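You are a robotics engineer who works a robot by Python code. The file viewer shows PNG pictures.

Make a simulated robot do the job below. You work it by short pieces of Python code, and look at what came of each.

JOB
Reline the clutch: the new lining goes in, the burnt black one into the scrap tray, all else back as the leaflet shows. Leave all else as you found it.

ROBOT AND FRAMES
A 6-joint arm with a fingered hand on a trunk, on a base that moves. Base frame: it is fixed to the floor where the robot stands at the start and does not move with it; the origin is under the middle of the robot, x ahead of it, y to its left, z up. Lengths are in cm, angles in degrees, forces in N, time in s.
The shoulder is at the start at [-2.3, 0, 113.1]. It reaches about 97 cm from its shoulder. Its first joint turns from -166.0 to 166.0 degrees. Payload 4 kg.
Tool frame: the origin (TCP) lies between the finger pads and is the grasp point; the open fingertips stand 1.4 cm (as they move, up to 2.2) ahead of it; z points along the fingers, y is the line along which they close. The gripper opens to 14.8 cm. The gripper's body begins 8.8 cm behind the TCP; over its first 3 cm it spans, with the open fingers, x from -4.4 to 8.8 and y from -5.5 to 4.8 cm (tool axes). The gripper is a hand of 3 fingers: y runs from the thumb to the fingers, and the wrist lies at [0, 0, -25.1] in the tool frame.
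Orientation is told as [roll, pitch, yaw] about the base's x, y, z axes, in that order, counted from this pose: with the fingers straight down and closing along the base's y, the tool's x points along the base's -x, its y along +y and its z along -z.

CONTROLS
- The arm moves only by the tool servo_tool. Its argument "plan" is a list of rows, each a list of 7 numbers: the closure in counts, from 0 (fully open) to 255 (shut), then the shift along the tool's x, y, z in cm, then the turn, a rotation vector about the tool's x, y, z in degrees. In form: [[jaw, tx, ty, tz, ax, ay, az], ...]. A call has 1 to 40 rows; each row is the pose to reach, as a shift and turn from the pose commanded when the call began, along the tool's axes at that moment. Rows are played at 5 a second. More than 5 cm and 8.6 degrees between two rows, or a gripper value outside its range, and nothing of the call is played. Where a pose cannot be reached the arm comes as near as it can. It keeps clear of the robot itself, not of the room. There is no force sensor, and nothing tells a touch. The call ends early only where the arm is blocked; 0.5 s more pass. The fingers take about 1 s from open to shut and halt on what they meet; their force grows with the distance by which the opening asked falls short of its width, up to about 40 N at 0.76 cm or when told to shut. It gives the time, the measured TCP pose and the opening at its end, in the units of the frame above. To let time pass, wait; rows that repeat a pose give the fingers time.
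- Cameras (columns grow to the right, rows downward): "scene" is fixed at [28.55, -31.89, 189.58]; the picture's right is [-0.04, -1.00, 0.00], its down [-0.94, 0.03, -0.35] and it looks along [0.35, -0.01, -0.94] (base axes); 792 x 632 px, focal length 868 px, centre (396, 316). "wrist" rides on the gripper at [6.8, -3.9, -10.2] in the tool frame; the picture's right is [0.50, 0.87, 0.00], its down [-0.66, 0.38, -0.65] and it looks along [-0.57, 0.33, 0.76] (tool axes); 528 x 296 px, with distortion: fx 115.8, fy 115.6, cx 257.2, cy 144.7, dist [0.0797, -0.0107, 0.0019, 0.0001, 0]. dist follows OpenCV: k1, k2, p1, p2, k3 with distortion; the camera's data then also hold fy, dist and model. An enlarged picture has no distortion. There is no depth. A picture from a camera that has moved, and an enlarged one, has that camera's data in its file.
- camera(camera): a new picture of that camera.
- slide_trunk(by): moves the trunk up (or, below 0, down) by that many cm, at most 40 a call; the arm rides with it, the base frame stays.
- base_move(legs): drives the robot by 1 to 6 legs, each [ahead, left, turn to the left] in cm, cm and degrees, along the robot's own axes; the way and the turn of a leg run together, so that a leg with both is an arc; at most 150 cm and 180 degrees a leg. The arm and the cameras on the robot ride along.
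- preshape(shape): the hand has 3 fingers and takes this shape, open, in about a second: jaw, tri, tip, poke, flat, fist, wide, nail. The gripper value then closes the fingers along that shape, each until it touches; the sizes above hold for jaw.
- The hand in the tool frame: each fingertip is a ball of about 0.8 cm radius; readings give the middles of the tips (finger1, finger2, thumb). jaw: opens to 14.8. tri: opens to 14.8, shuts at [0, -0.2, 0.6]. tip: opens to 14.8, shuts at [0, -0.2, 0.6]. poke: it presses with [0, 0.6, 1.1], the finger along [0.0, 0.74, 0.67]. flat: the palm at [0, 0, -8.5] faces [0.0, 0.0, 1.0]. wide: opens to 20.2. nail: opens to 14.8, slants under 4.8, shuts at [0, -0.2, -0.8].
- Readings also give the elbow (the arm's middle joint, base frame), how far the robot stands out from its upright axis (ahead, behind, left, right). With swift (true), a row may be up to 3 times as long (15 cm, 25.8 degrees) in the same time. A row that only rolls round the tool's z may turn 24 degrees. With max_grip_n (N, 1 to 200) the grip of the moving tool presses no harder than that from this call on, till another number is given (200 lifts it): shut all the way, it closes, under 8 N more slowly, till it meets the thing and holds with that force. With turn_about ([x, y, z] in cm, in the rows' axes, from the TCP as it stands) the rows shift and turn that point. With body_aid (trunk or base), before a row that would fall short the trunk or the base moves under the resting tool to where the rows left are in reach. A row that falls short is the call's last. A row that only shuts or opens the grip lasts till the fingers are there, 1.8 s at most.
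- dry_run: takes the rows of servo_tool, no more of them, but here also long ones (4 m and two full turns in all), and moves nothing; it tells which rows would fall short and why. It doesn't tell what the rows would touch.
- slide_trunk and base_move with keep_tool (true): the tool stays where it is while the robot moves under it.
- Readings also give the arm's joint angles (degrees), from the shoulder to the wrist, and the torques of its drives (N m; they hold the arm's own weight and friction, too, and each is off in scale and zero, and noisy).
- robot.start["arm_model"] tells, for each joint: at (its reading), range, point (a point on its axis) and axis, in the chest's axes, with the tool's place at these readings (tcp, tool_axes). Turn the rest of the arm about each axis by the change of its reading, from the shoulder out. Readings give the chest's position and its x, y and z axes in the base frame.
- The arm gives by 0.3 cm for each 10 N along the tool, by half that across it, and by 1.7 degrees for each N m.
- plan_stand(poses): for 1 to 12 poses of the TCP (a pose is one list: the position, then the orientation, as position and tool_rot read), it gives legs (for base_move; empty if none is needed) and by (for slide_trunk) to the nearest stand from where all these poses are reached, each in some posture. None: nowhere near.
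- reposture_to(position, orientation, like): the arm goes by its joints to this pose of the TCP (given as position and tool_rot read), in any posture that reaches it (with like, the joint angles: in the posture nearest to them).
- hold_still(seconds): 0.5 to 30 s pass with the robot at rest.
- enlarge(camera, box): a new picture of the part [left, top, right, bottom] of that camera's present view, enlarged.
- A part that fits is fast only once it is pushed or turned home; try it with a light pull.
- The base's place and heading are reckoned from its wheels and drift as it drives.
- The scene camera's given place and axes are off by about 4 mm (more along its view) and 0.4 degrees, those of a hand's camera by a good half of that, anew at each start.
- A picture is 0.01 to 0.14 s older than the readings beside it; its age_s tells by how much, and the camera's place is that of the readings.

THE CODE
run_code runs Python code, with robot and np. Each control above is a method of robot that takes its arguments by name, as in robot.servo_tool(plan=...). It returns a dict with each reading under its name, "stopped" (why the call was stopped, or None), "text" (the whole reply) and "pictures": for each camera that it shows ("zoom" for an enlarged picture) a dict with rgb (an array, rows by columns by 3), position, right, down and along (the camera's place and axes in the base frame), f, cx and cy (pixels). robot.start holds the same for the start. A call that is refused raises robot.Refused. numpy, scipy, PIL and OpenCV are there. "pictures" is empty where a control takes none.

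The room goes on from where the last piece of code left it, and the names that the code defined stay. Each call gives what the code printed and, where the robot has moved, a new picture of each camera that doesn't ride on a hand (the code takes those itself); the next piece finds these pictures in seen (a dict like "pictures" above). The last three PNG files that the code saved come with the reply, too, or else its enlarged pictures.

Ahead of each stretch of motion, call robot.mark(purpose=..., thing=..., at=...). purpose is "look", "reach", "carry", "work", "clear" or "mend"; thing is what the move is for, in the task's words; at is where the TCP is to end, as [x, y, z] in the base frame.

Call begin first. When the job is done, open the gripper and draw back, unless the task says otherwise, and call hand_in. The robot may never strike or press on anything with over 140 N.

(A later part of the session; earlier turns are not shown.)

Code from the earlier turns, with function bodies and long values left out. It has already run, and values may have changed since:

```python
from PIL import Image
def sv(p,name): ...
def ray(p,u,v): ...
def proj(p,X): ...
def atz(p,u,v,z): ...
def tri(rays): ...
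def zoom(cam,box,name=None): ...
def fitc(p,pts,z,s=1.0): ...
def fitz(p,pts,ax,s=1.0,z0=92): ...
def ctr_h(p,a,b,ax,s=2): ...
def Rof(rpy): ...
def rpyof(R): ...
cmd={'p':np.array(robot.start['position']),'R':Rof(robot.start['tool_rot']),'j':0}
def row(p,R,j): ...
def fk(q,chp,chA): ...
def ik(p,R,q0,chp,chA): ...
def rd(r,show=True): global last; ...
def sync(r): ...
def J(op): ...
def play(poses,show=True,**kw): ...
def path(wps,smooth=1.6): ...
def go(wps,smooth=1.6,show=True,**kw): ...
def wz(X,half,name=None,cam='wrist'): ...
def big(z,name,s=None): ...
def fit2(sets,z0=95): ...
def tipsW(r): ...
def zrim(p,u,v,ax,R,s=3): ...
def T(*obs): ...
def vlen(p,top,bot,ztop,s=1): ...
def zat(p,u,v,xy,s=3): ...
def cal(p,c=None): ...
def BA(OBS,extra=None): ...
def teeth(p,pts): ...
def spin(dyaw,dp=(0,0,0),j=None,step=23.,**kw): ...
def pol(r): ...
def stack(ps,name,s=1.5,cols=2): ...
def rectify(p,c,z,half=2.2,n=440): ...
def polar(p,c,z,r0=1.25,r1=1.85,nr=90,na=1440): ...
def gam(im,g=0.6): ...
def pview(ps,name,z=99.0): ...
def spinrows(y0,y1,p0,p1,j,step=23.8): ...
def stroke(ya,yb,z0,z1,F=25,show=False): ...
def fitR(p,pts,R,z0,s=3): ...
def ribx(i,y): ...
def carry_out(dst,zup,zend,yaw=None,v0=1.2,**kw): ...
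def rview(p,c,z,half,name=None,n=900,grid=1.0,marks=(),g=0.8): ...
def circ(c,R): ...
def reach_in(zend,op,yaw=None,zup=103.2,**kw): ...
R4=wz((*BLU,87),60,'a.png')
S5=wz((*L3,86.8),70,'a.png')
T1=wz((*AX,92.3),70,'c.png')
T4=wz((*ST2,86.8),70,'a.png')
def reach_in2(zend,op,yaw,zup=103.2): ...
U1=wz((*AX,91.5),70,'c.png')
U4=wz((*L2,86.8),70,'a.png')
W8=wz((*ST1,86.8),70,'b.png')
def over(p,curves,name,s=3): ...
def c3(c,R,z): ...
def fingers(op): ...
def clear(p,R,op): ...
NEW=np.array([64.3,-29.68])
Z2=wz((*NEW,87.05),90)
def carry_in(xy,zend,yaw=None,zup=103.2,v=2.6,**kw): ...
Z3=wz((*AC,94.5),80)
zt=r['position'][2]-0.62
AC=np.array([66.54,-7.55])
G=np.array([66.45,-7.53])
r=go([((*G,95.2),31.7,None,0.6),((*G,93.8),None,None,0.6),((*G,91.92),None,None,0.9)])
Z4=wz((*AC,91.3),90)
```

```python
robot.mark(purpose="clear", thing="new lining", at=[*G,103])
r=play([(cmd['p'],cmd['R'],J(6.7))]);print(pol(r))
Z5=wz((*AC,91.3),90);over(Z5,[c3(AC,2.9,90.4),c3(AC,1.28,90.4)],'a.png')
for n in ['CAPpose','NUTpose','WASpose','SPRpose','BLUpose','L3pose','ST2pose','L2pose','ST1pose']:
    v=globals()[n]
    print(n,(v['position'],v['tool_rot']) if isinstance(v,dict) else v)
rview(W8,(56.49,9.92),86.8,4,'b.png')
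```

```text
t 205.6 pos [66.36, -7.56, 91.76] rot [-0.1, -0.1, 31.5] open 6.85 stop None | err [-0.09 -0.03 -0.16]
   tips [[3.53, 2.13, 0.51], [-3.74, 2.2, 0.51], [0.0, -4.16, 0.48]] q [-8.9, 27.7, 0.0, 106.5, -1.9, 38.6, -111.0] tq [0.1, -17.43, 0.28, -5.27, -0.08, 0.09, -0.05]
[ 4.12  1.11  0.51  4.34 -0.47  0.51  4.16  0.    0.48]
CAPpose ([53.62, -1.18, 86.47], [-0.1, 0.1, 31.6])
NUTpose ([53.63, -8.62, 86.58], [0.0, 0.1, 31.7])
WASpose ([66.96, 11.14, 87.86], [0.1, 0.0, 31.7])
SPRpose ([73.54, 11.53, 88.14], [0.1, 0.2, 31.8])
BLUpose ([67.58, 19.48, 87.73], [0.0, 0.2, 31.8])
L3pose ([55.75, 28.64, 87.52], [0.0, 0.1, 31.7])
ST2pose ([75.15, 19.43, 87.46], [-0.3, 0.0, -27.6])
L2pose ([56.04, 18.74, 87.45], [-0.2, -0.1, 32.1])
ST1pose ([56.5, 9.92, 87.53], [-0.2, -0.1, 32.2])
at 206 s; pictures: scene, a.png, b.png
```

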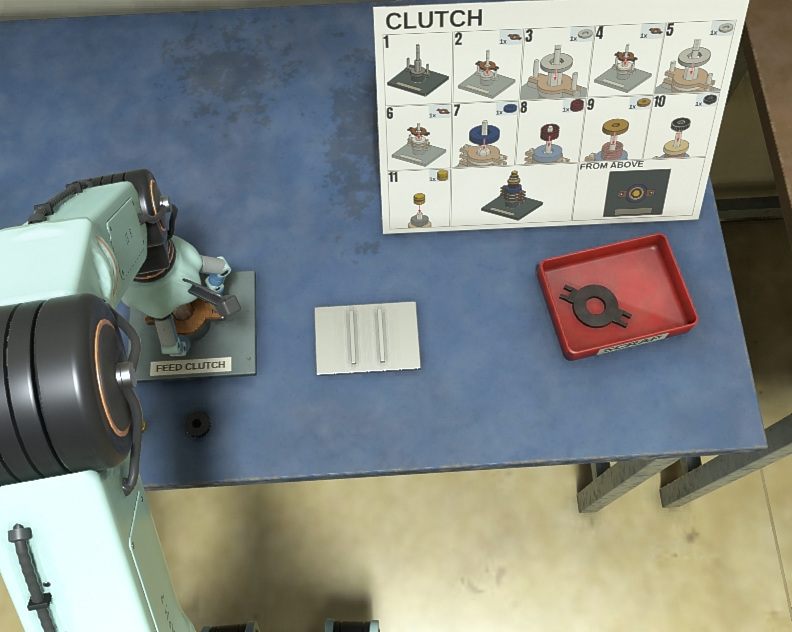

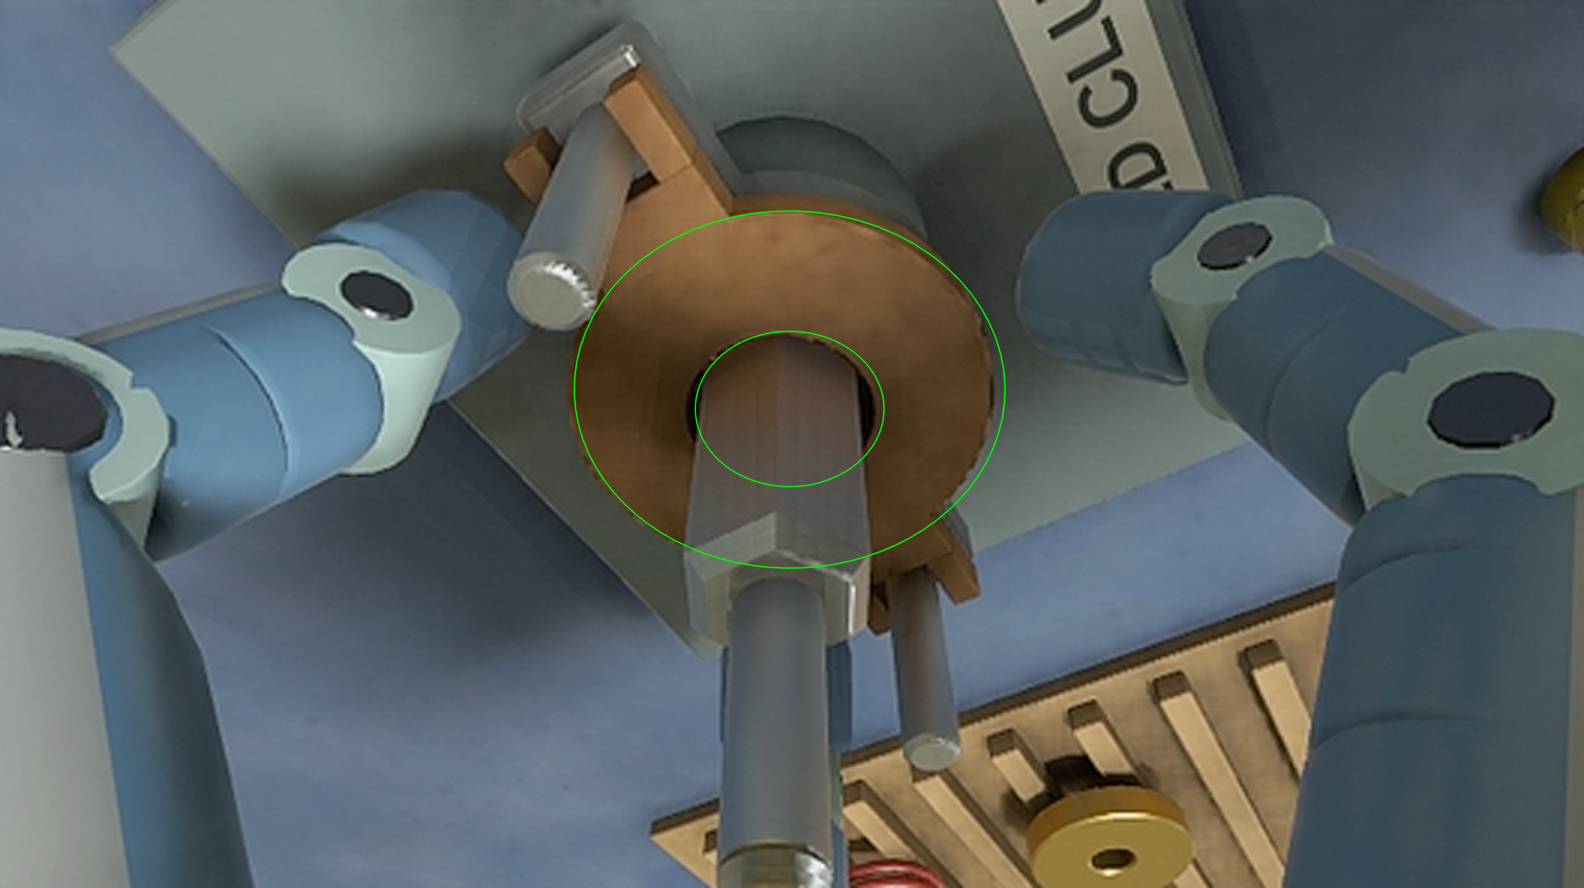

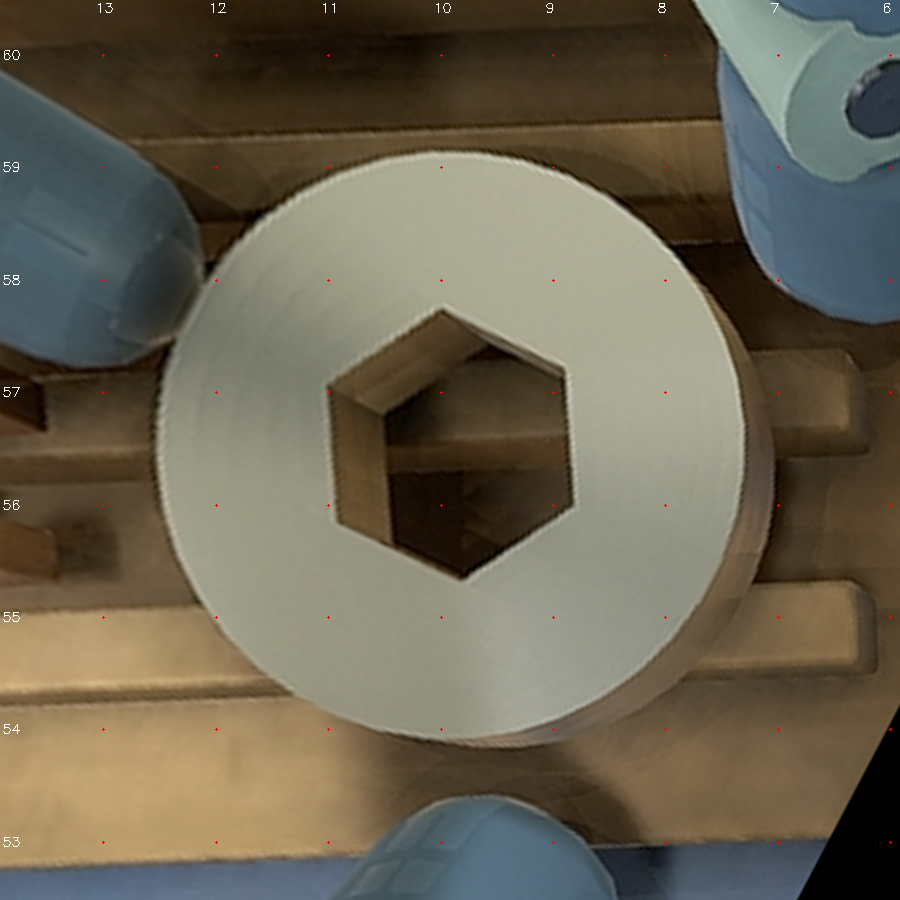

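```python
def reach_out(dst,zend,op,yaw=None,zup=102.8,**kw):
    p=cmd['p'];dst=np.array(dst);d=dst-p[:2];u=d/np.linalg.norm(d);y0=cmd['yaw'];yaw=y0 if yaw is None else yaw
    w=[]
    if p[2]<zup-3: w+=[((*p[:2],p[2]+2.2),None,None,2.0)]
    w+=[((*p[:2],max(zup,p[2]+1.5)),None,None,3.5),((*(p[:2]+u*7),zup+0.5),y0+0.35*(yaw-y0),None,3.8),((*(dst-u*1.5),zend+7.5),yaw,J(op),4),((*dst,zend+2.6),None,None,3),((*dst,zend),None,None,1.2)]
    return go(w,**kw)
D=np.array([56.42,9.83])
robot.mark(purpose="reach", thing="lower steel plate", at=[*D,87.55])
r=reach_out(D,87.62,6.7,32.1);print(pol(r))
Z6=wz((*D,86.8),85);rview(Z6,(56.5,9.9),86.8,4,'b.png')
```

```text
t 209.1 pos [56.48, 9.76, 87.72] rot [0.0, -0.7, 32.0] open 6.81 stop None | err [ 0.06 -0.07  0.1 ]
   tips [[3.53, 2.13, 0.51], [-3.47, 2.09, 0.42], [0.0, -4.16, 0.48]] q [-32.9, 30.3, 0.0, 113.9, -8.2, 29.2, -82.1] tq [-0.27, -13.28, 0.1, -1.67, 0.02, 0.4, -0.1]
[ 4.12  1.11  0.51  4.05 -1.06  0.42  4.16  0.    0.48]
at 209 s; pictures: scene, b.png
```

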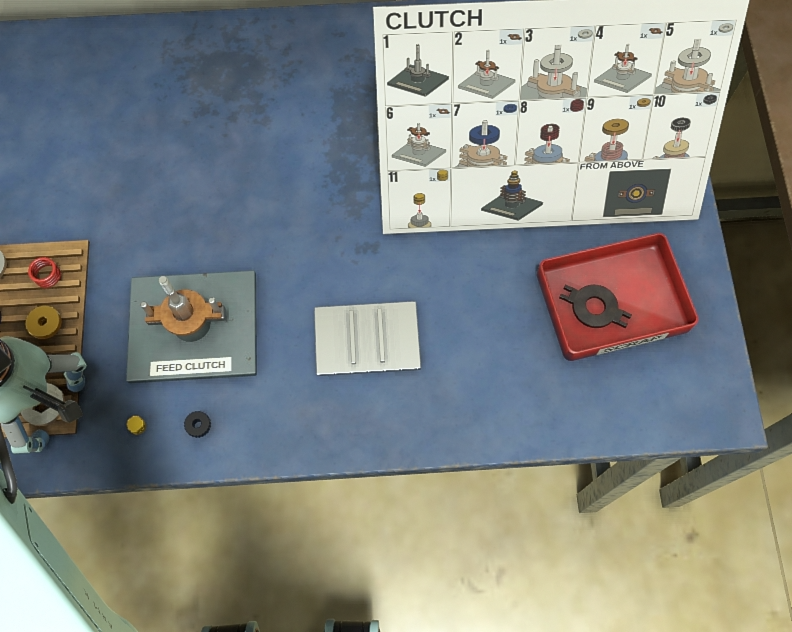

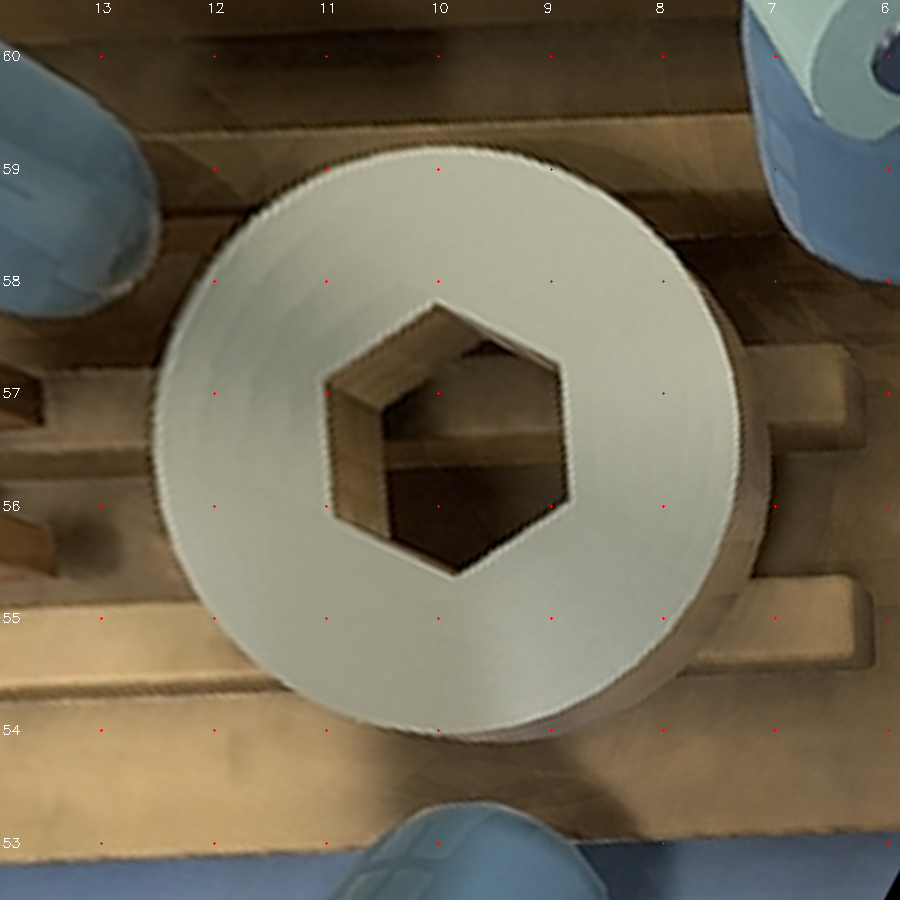

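```python
D=np.array([56.46,9.92])
r=play([(np.r_[D,87.72],cmd['R'],J(6.0)),(np.r_[D,87.64],cmd['R'],J(5.6)),(np.r_[D,87.64],cmd['R'],255)],max_grip_n=9);print(pol(r))
Z7=wz((*D,86.8),85);rview(Z7,(56.5,9.9),86.8,4,'b.png')
```

```text
t 210.6 pos [56.47, 9.86, 87.48] rot [-0.2, -0.1, 32.0] open 5.02 stop None | err [ 0.01 -0.06 -0.16]
   tips [[2.58, 1.49, 0.51], [-2.63, 1.55, 0.55], [-0.01, -3.17, 0.51]] q [-33.0, 30.7, 0.0, 113.5, -8.5, 29.8, -81.6] tq [-1.22, -17.01, 0.26, -3.77, 0.18, 0.15, -0.13]
[ 2.98  0.01  0.51  3.05 -0.51  0.55  3.17 -0.18  0.51]
at 211 s; pictures: scene, b.png
```

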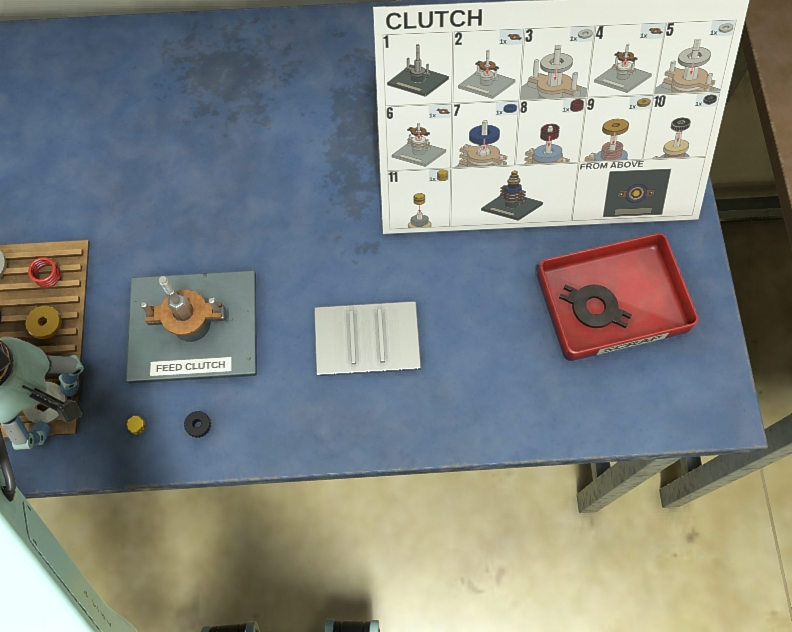

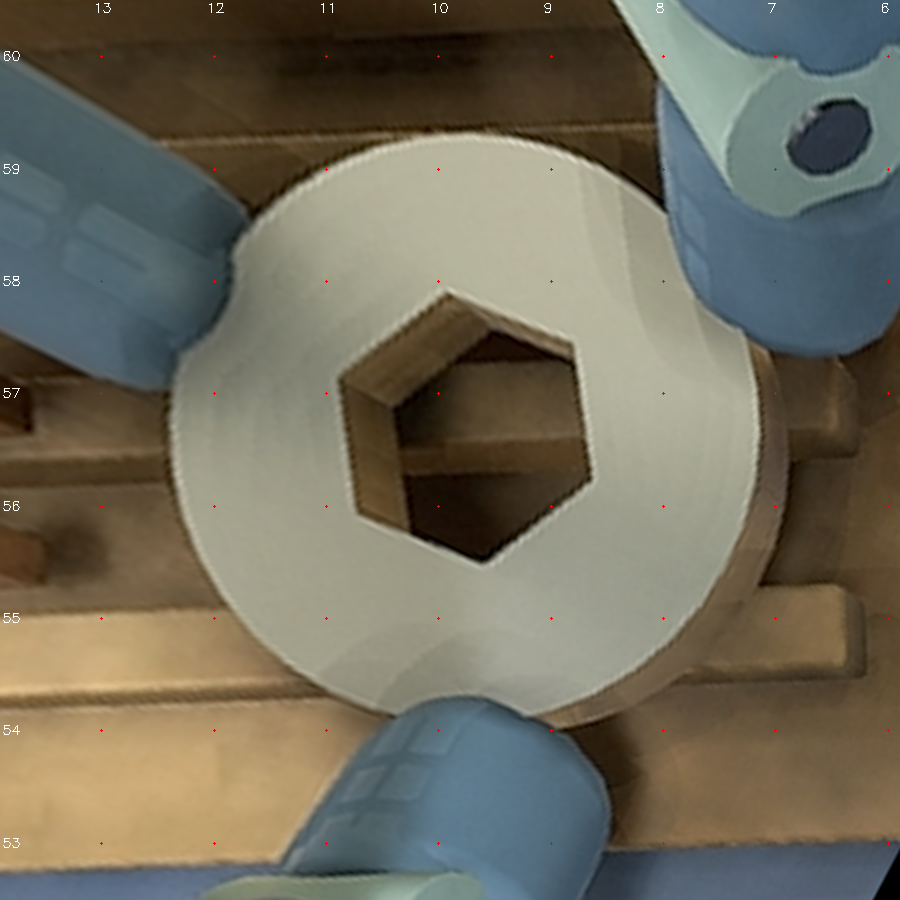

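```python
G=np.array([66.33,-7.42])
robot.mark(purpose="carry", thing="lower steel plate", at=[*G,91.9])
r=carry_in(G,96.0,27.3);print(pol(r))
Z8=wz((*AC,94.5),80);big(Z8,'a.png')
zt=r['position'][2]-0.68
rview(Z8,AC,zt,3.2,'b.png',grid=0.5);rview(Z8,AC,93.5,5.5,'c.png')
```

```text
t 213.9 pos [66.28, -7.38, 95.86] rot [0.0, 0.3, 27.4] open 4.92 stop None | err [-0.05  0.04 -0.14]
   tips [[2.58, 1.49, 0.51], [-2.64, 1.61, 0.55], [-0.01, -3.13, 0.57]] q [-9.1, 23.6, 0.0, 105.3, -1.8, 44.0, -106.9] tq [-0.14, -18.07, 0.23, -5.96, 0.02, 0.02, -0.04]
[ 2.98  0.01  0.51  3.09 -1.38  0.55  3.13 -0.18  0.57]
at 214 s; pictures: scene, a.png, b.png, c.png
```

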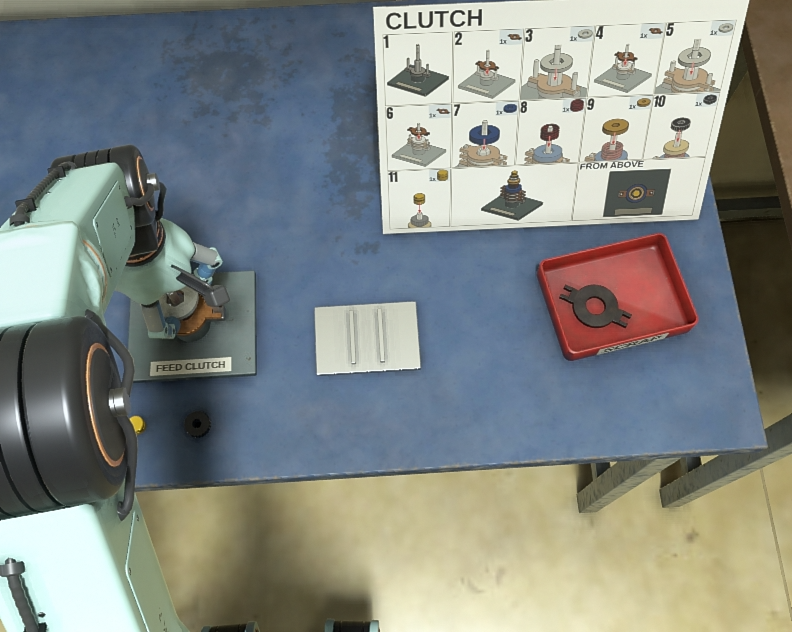

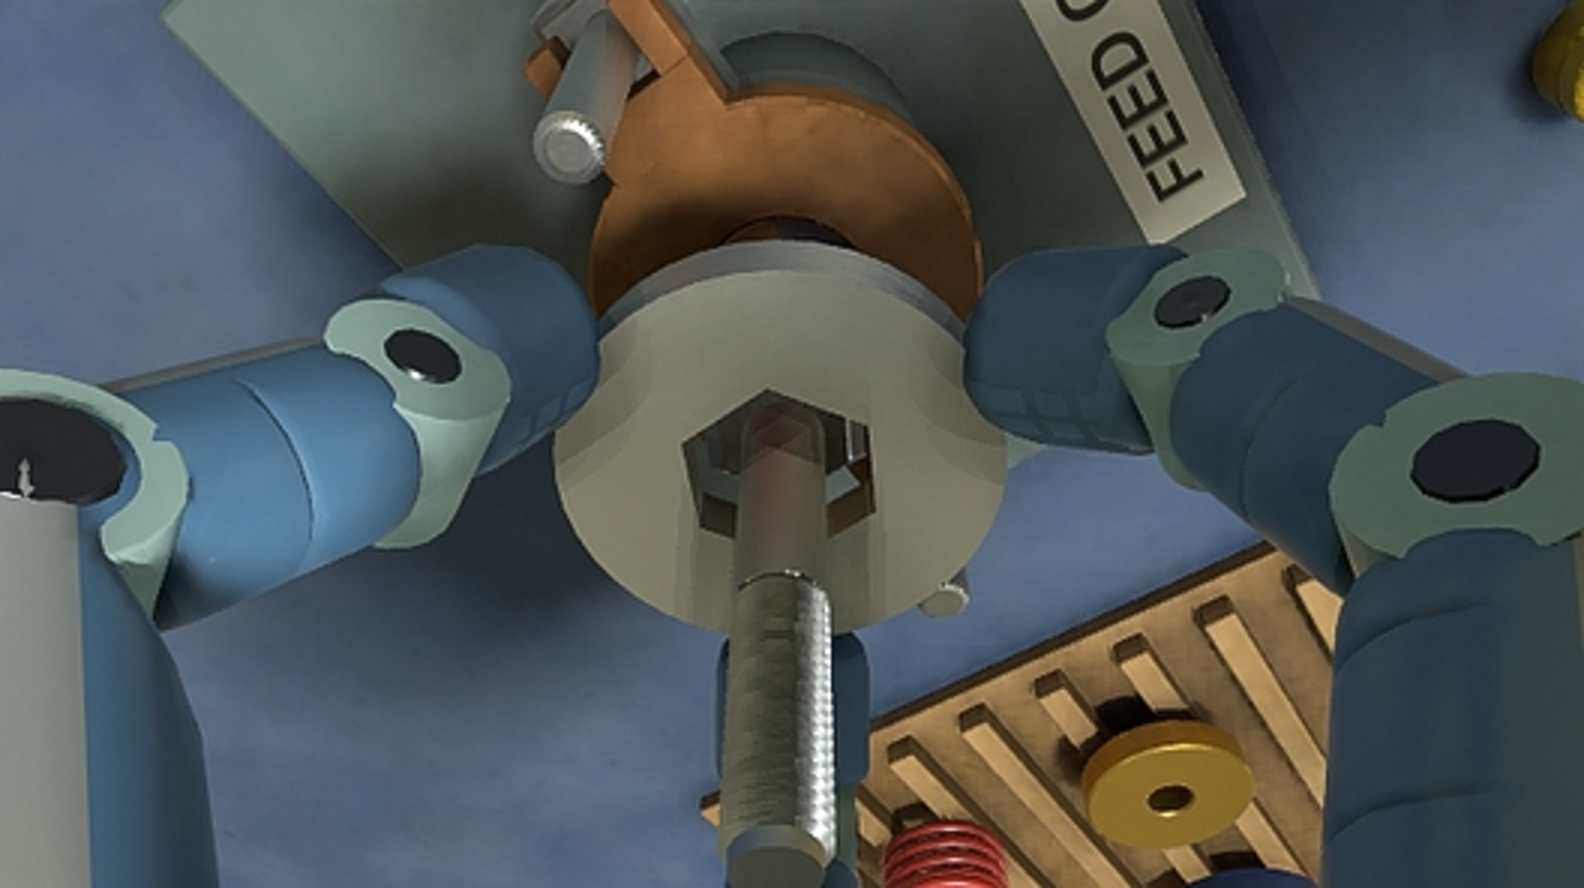

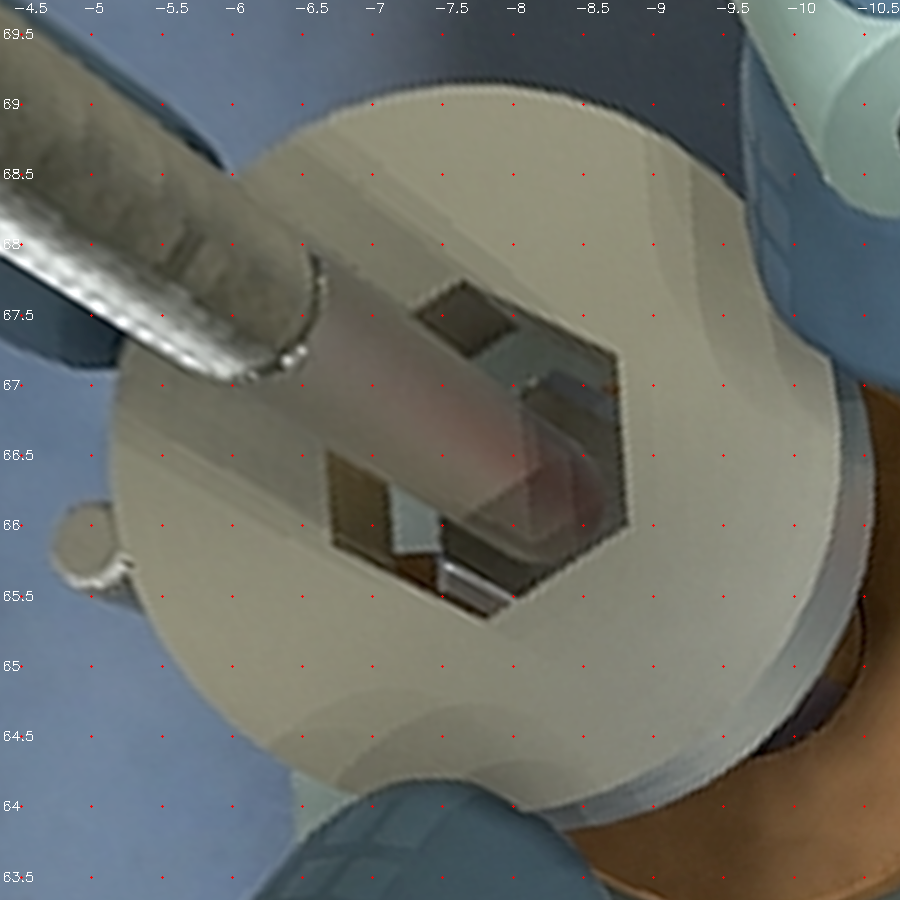

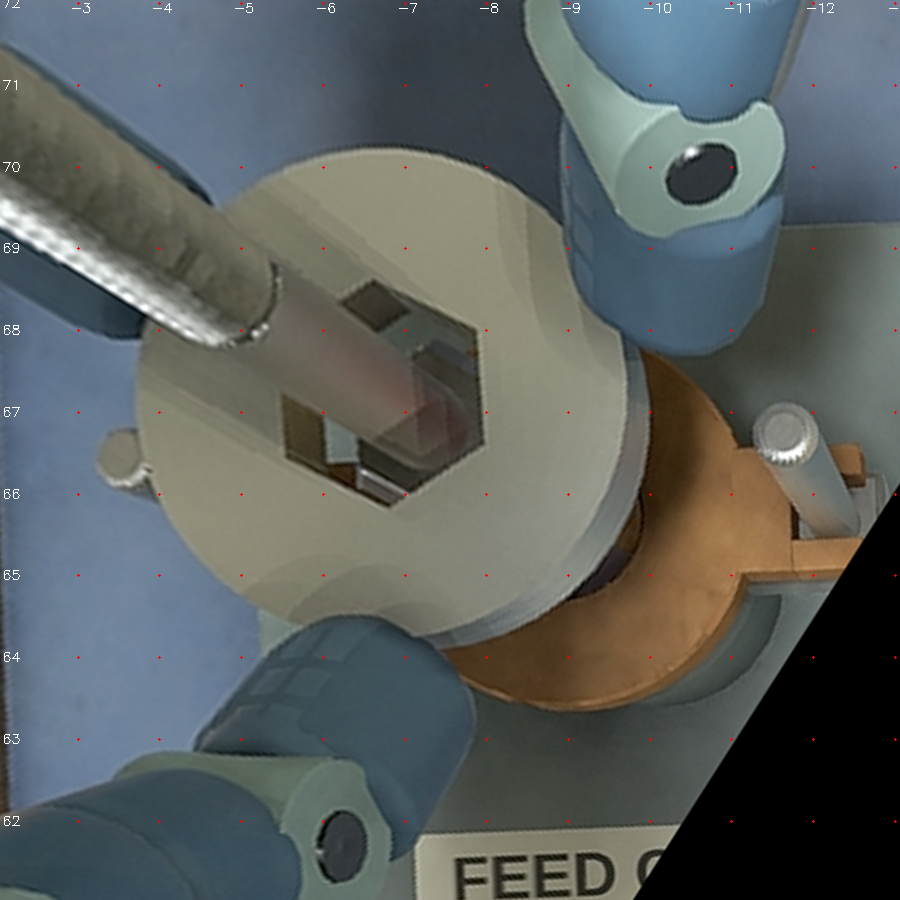

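```python
G=np.array([66.37,-7.32])
r=go([((*G,95.6),26.3,None,0.5),((*G,94.6),None,None,0.5)],show=True);print(pol(r))
if abs(r['position'][2]-94.55)<0.2 and r['joint torques'][1]<-15.5:
    r=go([((*G,91.95),None,None,0.9)]);print(pol(r))
Z9=wz((*AC,r['position'][2]-0.7),90);big(Z9,'a.png')
```

```text
t 215.2 pos [66.27, -7.34, 94.47] rot [-0.2, 0.2, 26.5] open 4.91 stop None | err [-0.1  -0.02 -0.13]
   tips [[2.58, 1.49, 0.51], [-2.64, 1.61, 0.55], [-0.01, -3.13, 0.57]] q [-9.2, 25.1, 0.0, 105.6, -1.9, 42.3, -105.8] tq [-0.27, -18.03, 0.08, -5.34, 0.07, 0.06, -0.03]
[ 2.98  0.01  0.51  3.09 -1.38  0.55  3.13 -0.18  0.57]
t 216.4 pos [66.34, -7.24, 92.03] rot [-0.1, 0.1, 26.5] open 4.92 stop None | err [-0.03  0.08  0.08]
   tips [[2.58, 1.49, 0.51], [-2.64, 1.61, 0.55], [-0.08, -3.22, 0.51]] q [-9.2, 27.6, 0.0, 106.2, -2.2, 39.0, -105.5] tq [-0.19, -15.19, -0.16, -4.12, 0.13, -0.04, -0.07]
[ 2.98  0.01  0.51  3.09 -1.38  0.55  3.22 -1.42  0.51]
at 216 s; pictures: scene, a.png
```

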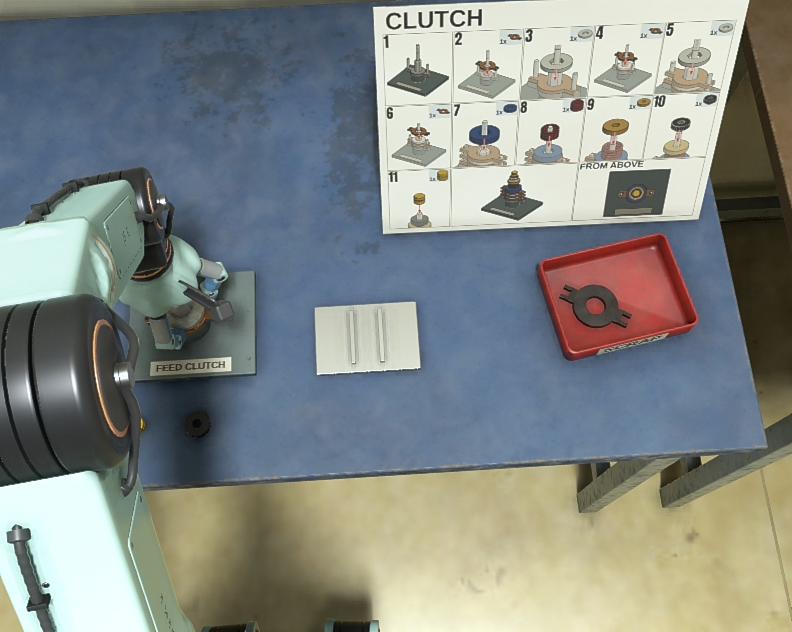

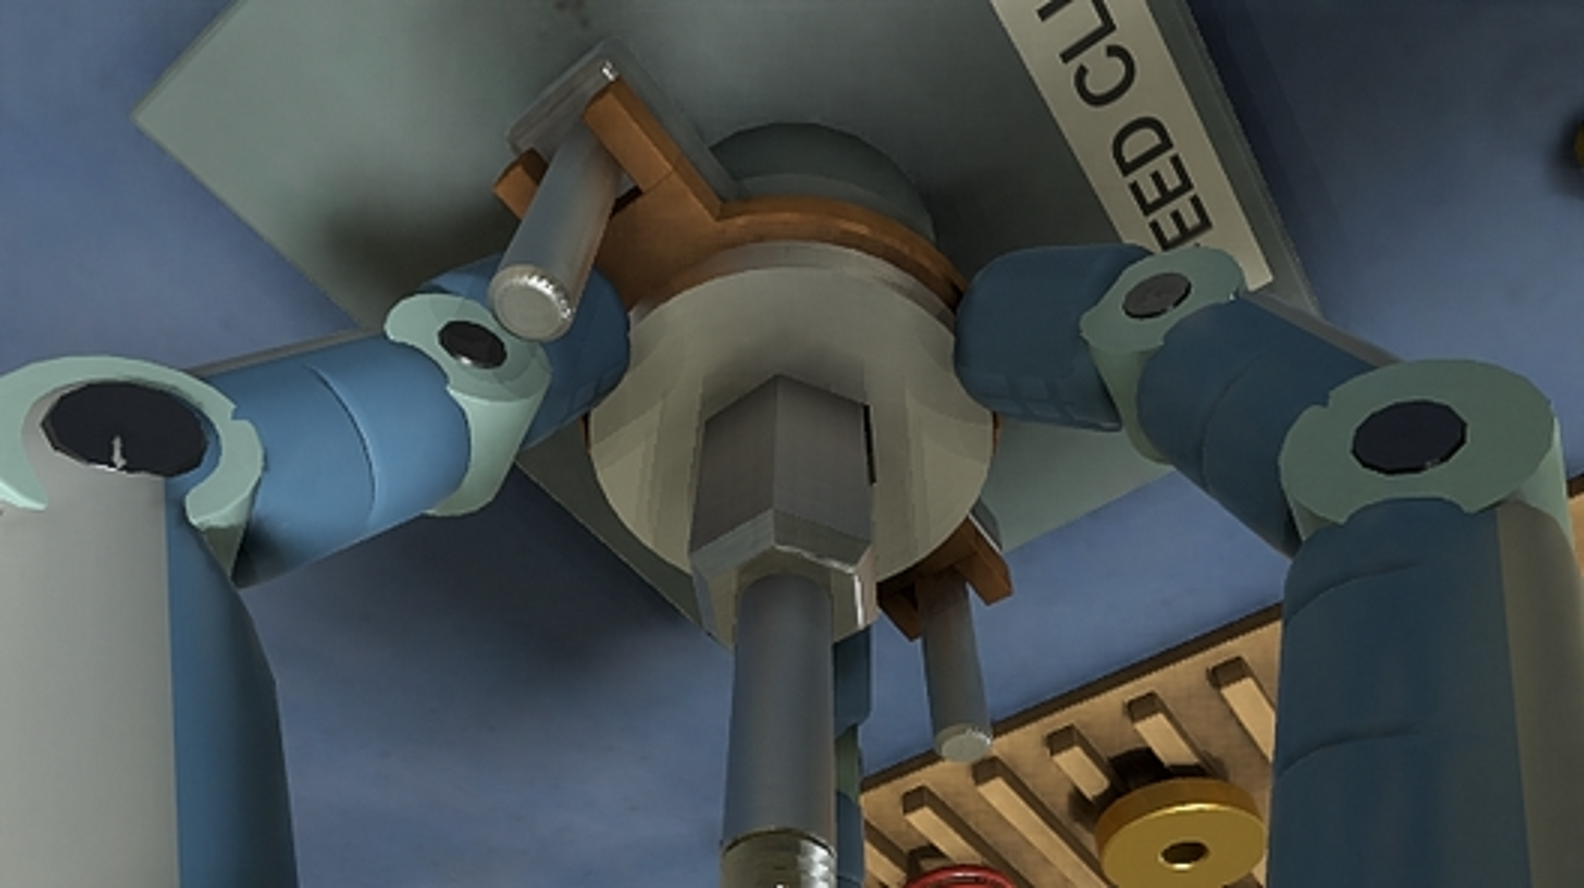

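```python
robot.mark(purpose="clear", thing="lower steel plate", at=[*G,103])
r=play([(cmd['p'],cmd['R'],J(6.2))]);print(pol(r))
Za=wz((*AC,91.3),90);over(Za,[c3(AC,2.62,91.1)],'a.png')
ims=[rview(p,c,z,5,None,n=600) for p,c,z in[(U4,(56.0,18.74),86.8),(T4,(75.12,19.47),86.8),(S5,(55.7,28.6),86.8),(R4,(67.55,19.4),87.3)]]
Image.fromarray(np.vstack([np.hstack(ims[:2]),np.hstack(ims[2:])])).save('b.png')
```

```text
t 217.5 pos [66.36, -7.21, 91.9] rot [0.0, 0.0, 26.5] open 6.38 stop None | err [-0.01  0.11 -0.05]
   tips [[3.41, 1.97, 0.59], [-3.38, 2.05, 0.48], [0.03, -3.94, 0.38]] q [-9.3, 27.8, 0.0, 106.3, -2.1, 38.8, -105.5] tq [0.33, -17.45, 0.17, -5.19, 0.17, 0.11, -0.08]
[ 3.94  0.02  0.59  3.95 -1.24  0.48  3.94  0.44  0.38]
at 218 s; pictures: scene, a.png, b.png
```

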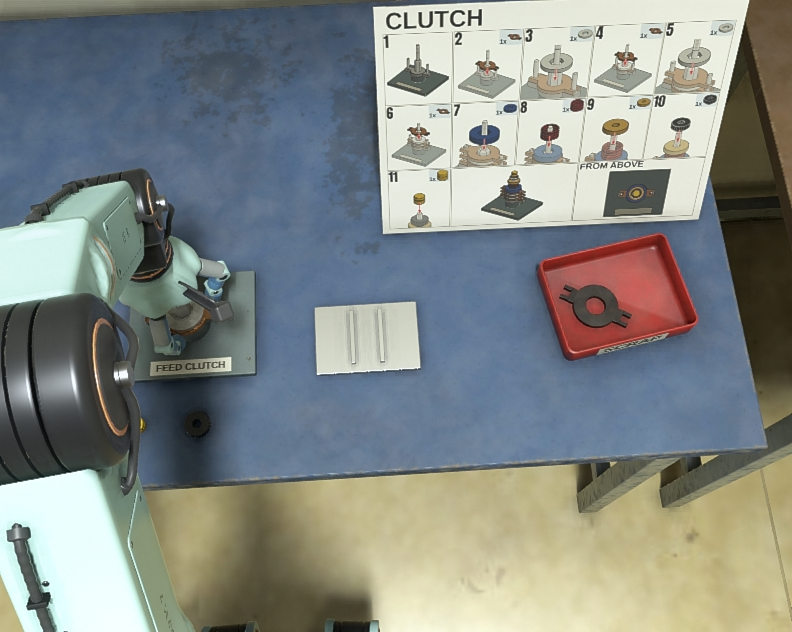

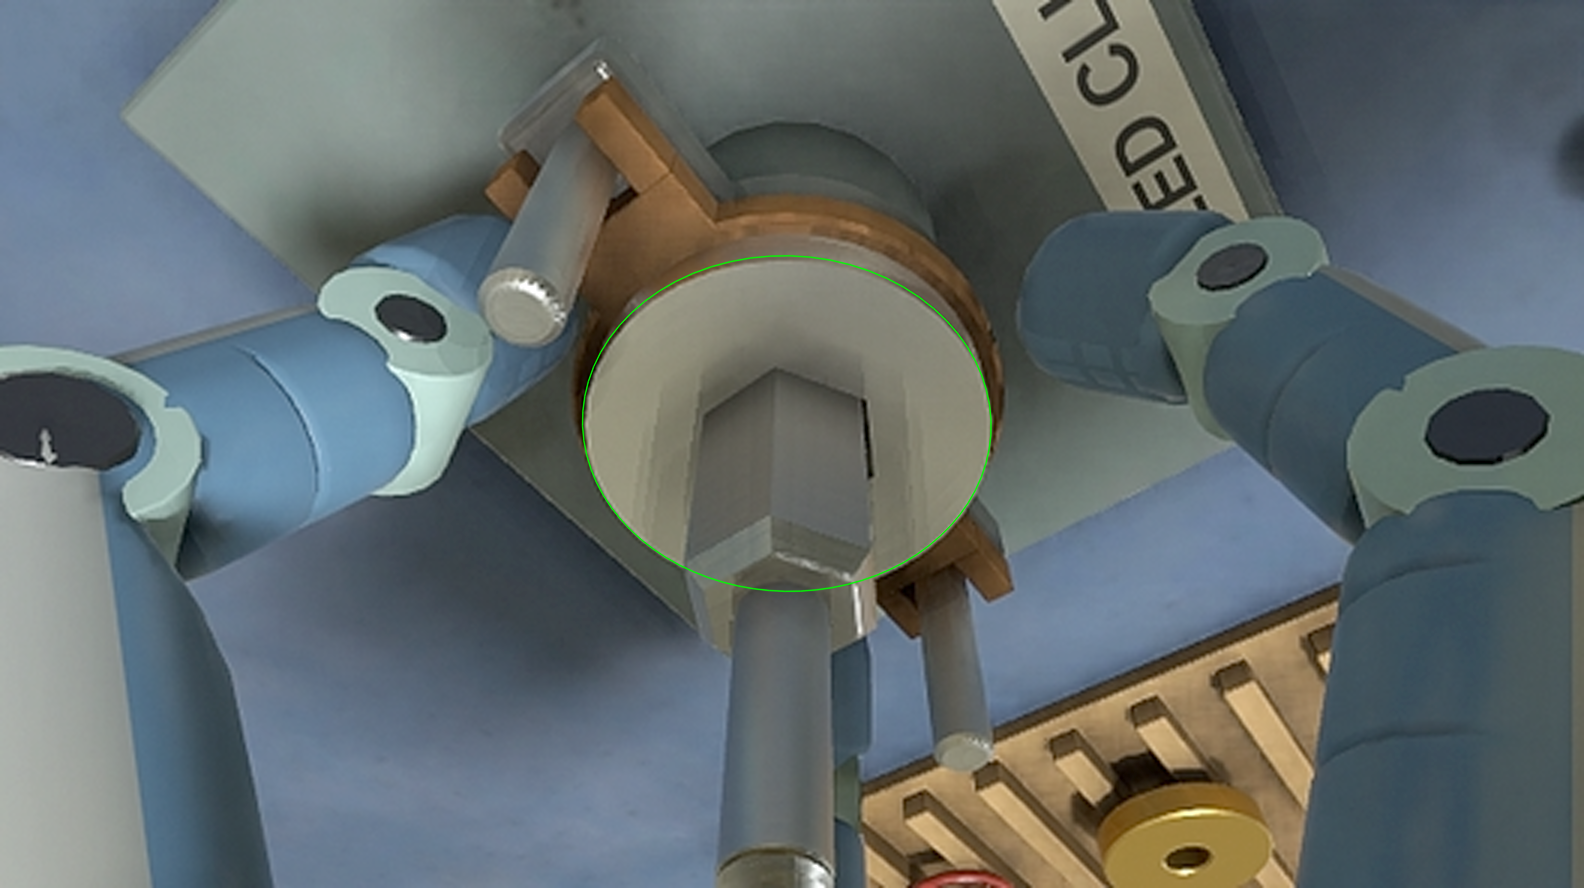

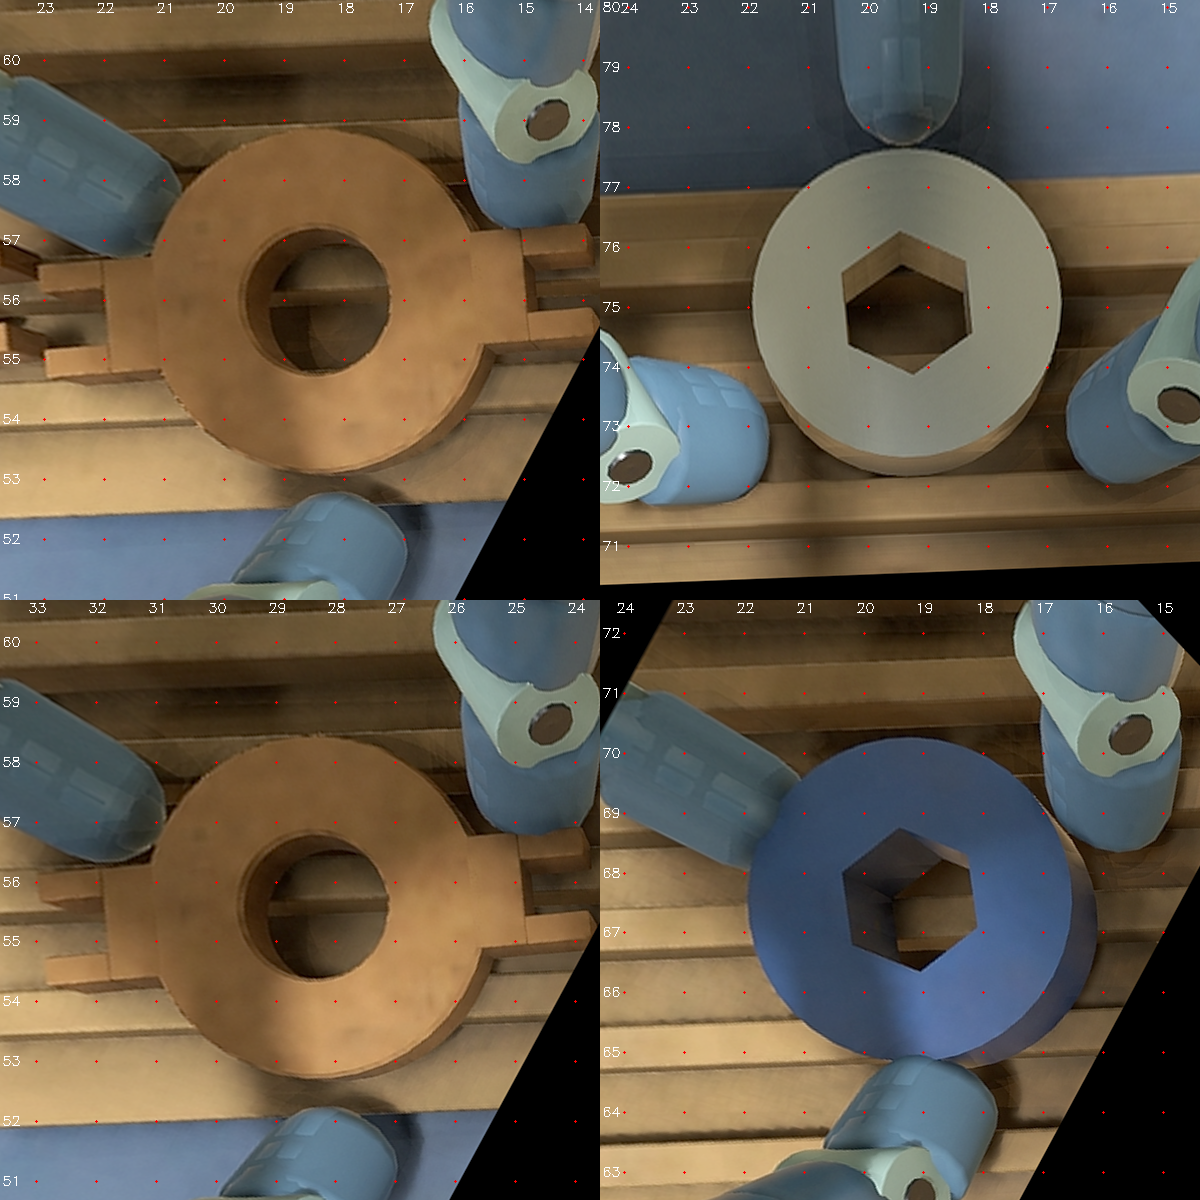

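```python
print([round(float(ribx(i,18.5)),2) for i in range(10)])
D=np.array([55.95,18.53])
robot.mark(purpose="reach", thing="middle lining", at=[*D,87.5])
r=reach_out(D,87.85,7.0,34.3);print(pol(r))
Zb=wz((*D,86.8),90);rview(Zb,D,86.8,5,'b.png')
```

```text
[54.58, 56.78, 58.98, 61.18, 63.38, 65.58, 67.78, 69.98, 72.18, 74.38]
t 221.2 pos [55.96, 18.67, 87.66] rot [-0.3, -0.1, 34.3] open 7.01 stop None | err [ 0.01  0.14 -0.19]
   tips [[3.69, 2.1, 0.61], [-3.59, 2.08, 0.41], [0.0, -4.31, 0.44]] q [-41.7, 35.8, 0.0, 103.0, -8.7, 36.0, -75.6] tq [-1.28, -18.75, 0.2, -4.02, 0.08, 0.09, -0.01]
[ 4.25 -0.36  0.61  4.15 -0.09  0.41  4.31  0.    0.44]
at 221 s; pictures: scene, b.png
```

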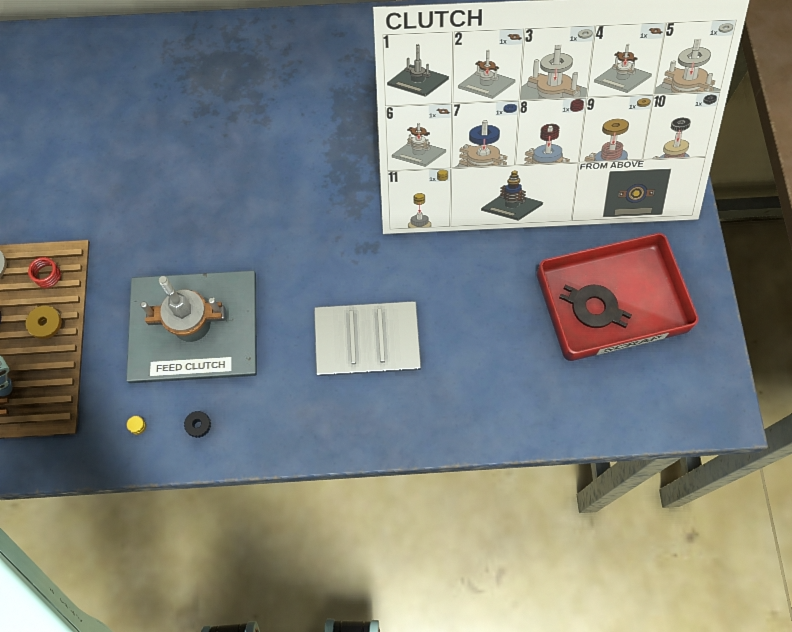

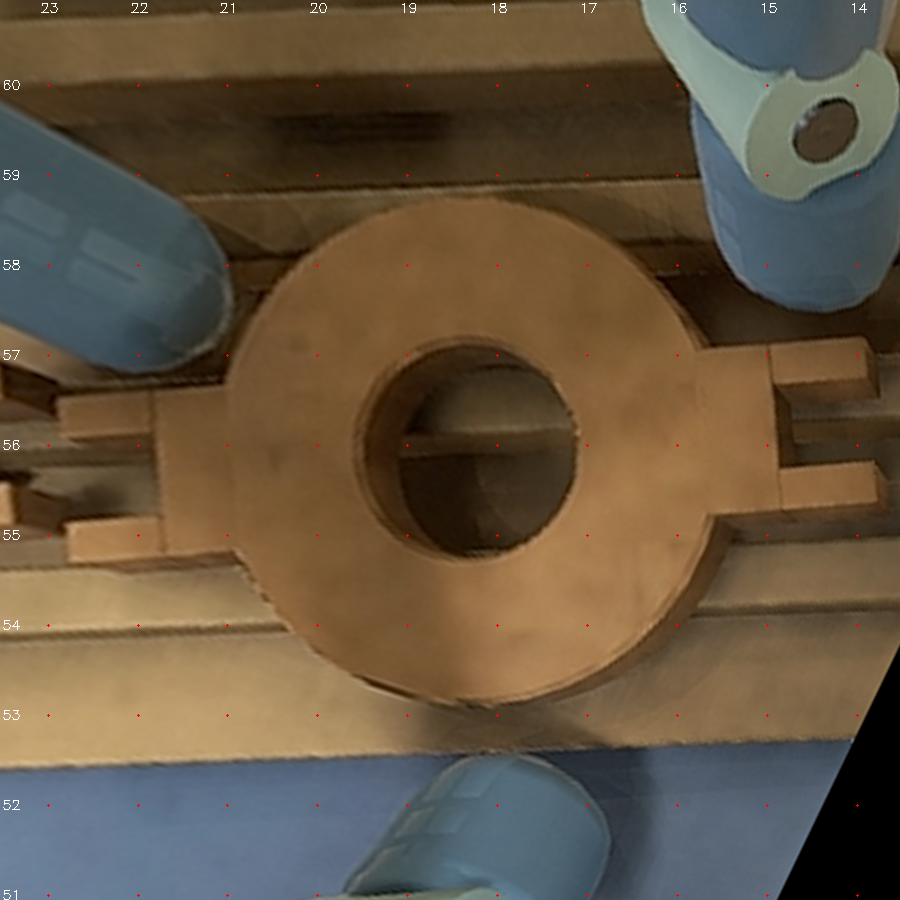

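```python
D=np.array([55.98,18.31])
r=play([(np.r_[D,87.65],cmd['R'],J(6.6)),(np.r_[D,87.55],cmd['R'],J(6.3)),(np.r_[D,87.55],cmd['R'],255)],max_grip_n=9);print(pol(r))
Zc=wz((*D,86.8),90);rview(Zc,D,86.8,5,'b.png')
```

```text
t 222.4 pos [55.94, 18.5, 87.55] rot [-0.2, -0.1, 34.3] open 5.6 stop None | err [-0.04  0.19  0.  ]
   tips [[3.04, 1.63, 0.46], [-3.03, 1.68, 0.52], [-0.05, -3.47, 0.52]] q [-41.4, 36.0, 0.0, 103.2, -8.7, 35.5, -75.8] tq [-0.76, -18.11, 0.21, -5.43, 0.14, -0.06, -0.11]
[ 3.45 -1.8   0.46  3.46  0.99  0.52  3.47 -0.83  0.52]
at 222 s; pictures: scene, b.png
```

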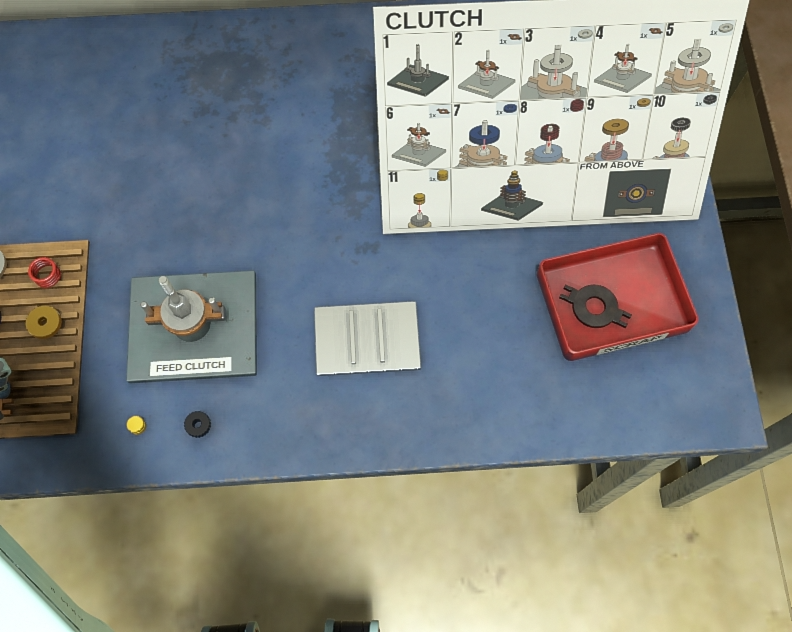

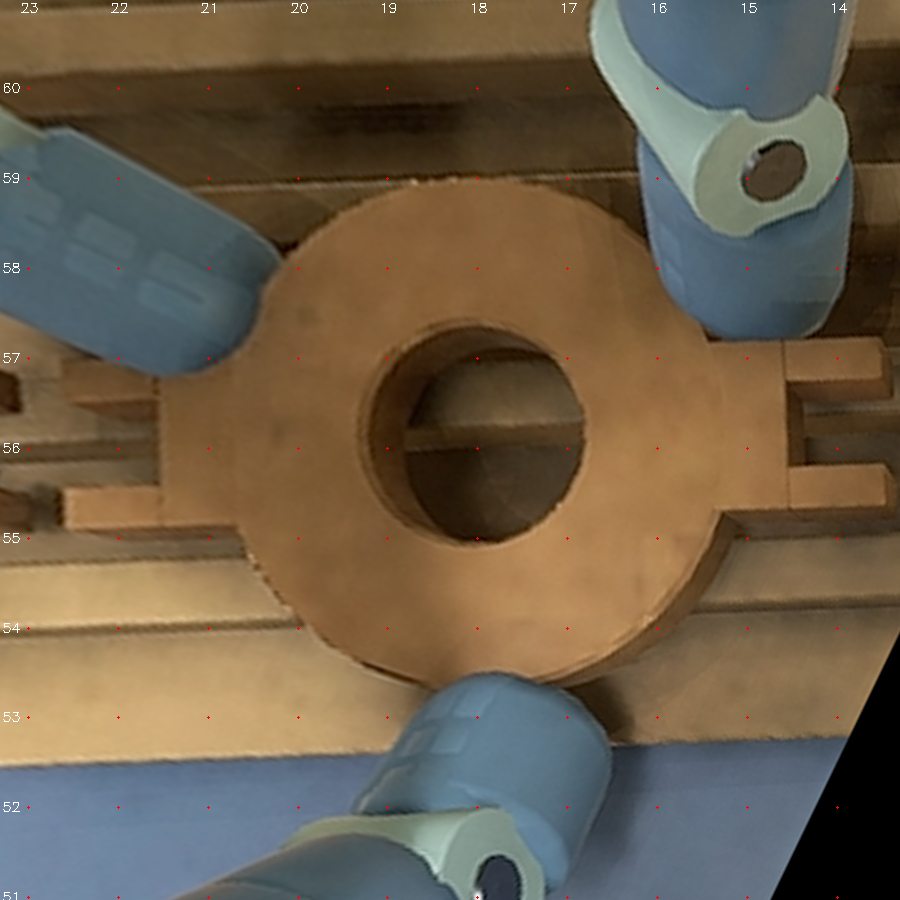

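```python
Zw=robot.camera(camera='wrist')
print(Zw['position'] if 'position' in Zw else Zw.keys(), Zw.get('tool_rot'), Zw.get('fingertips'))
pw=Zw['pictures']['wrist']
def toolof(p):
    A=np.array([p['right'],p['down'],p['along']],float).T
    At=np.array([[0.5,0.866,0],[-0.657,0.379,-0.652],[-0.565,0.326,0.758]]).T
    return A,At
A,At=toolof(pw);U_,_,V_=np.linalg.svd(A@At.T);Rm=U_@V_
print(np.array(pw['position'])-Rm@np.array([6.8,-3.9,-10.2]),rpyof(Rm))
print(Zc['position'],pw['position'])
Zd=wz((*D,86.8),90)
def cone(p,P,R):
    return cal(p)
stack([Z2,Zd,U1,T1],'a.png')
```

```text
dict_keys(['stopped', 'text', 'taken', 'pictures']) None None
[56.11 18.26 87.27] [-0.23 -0.19 34.23]
[52.63 11.22 97.46] [52.63 11.22 97.46]
at 222 s; pictures: a.png
```

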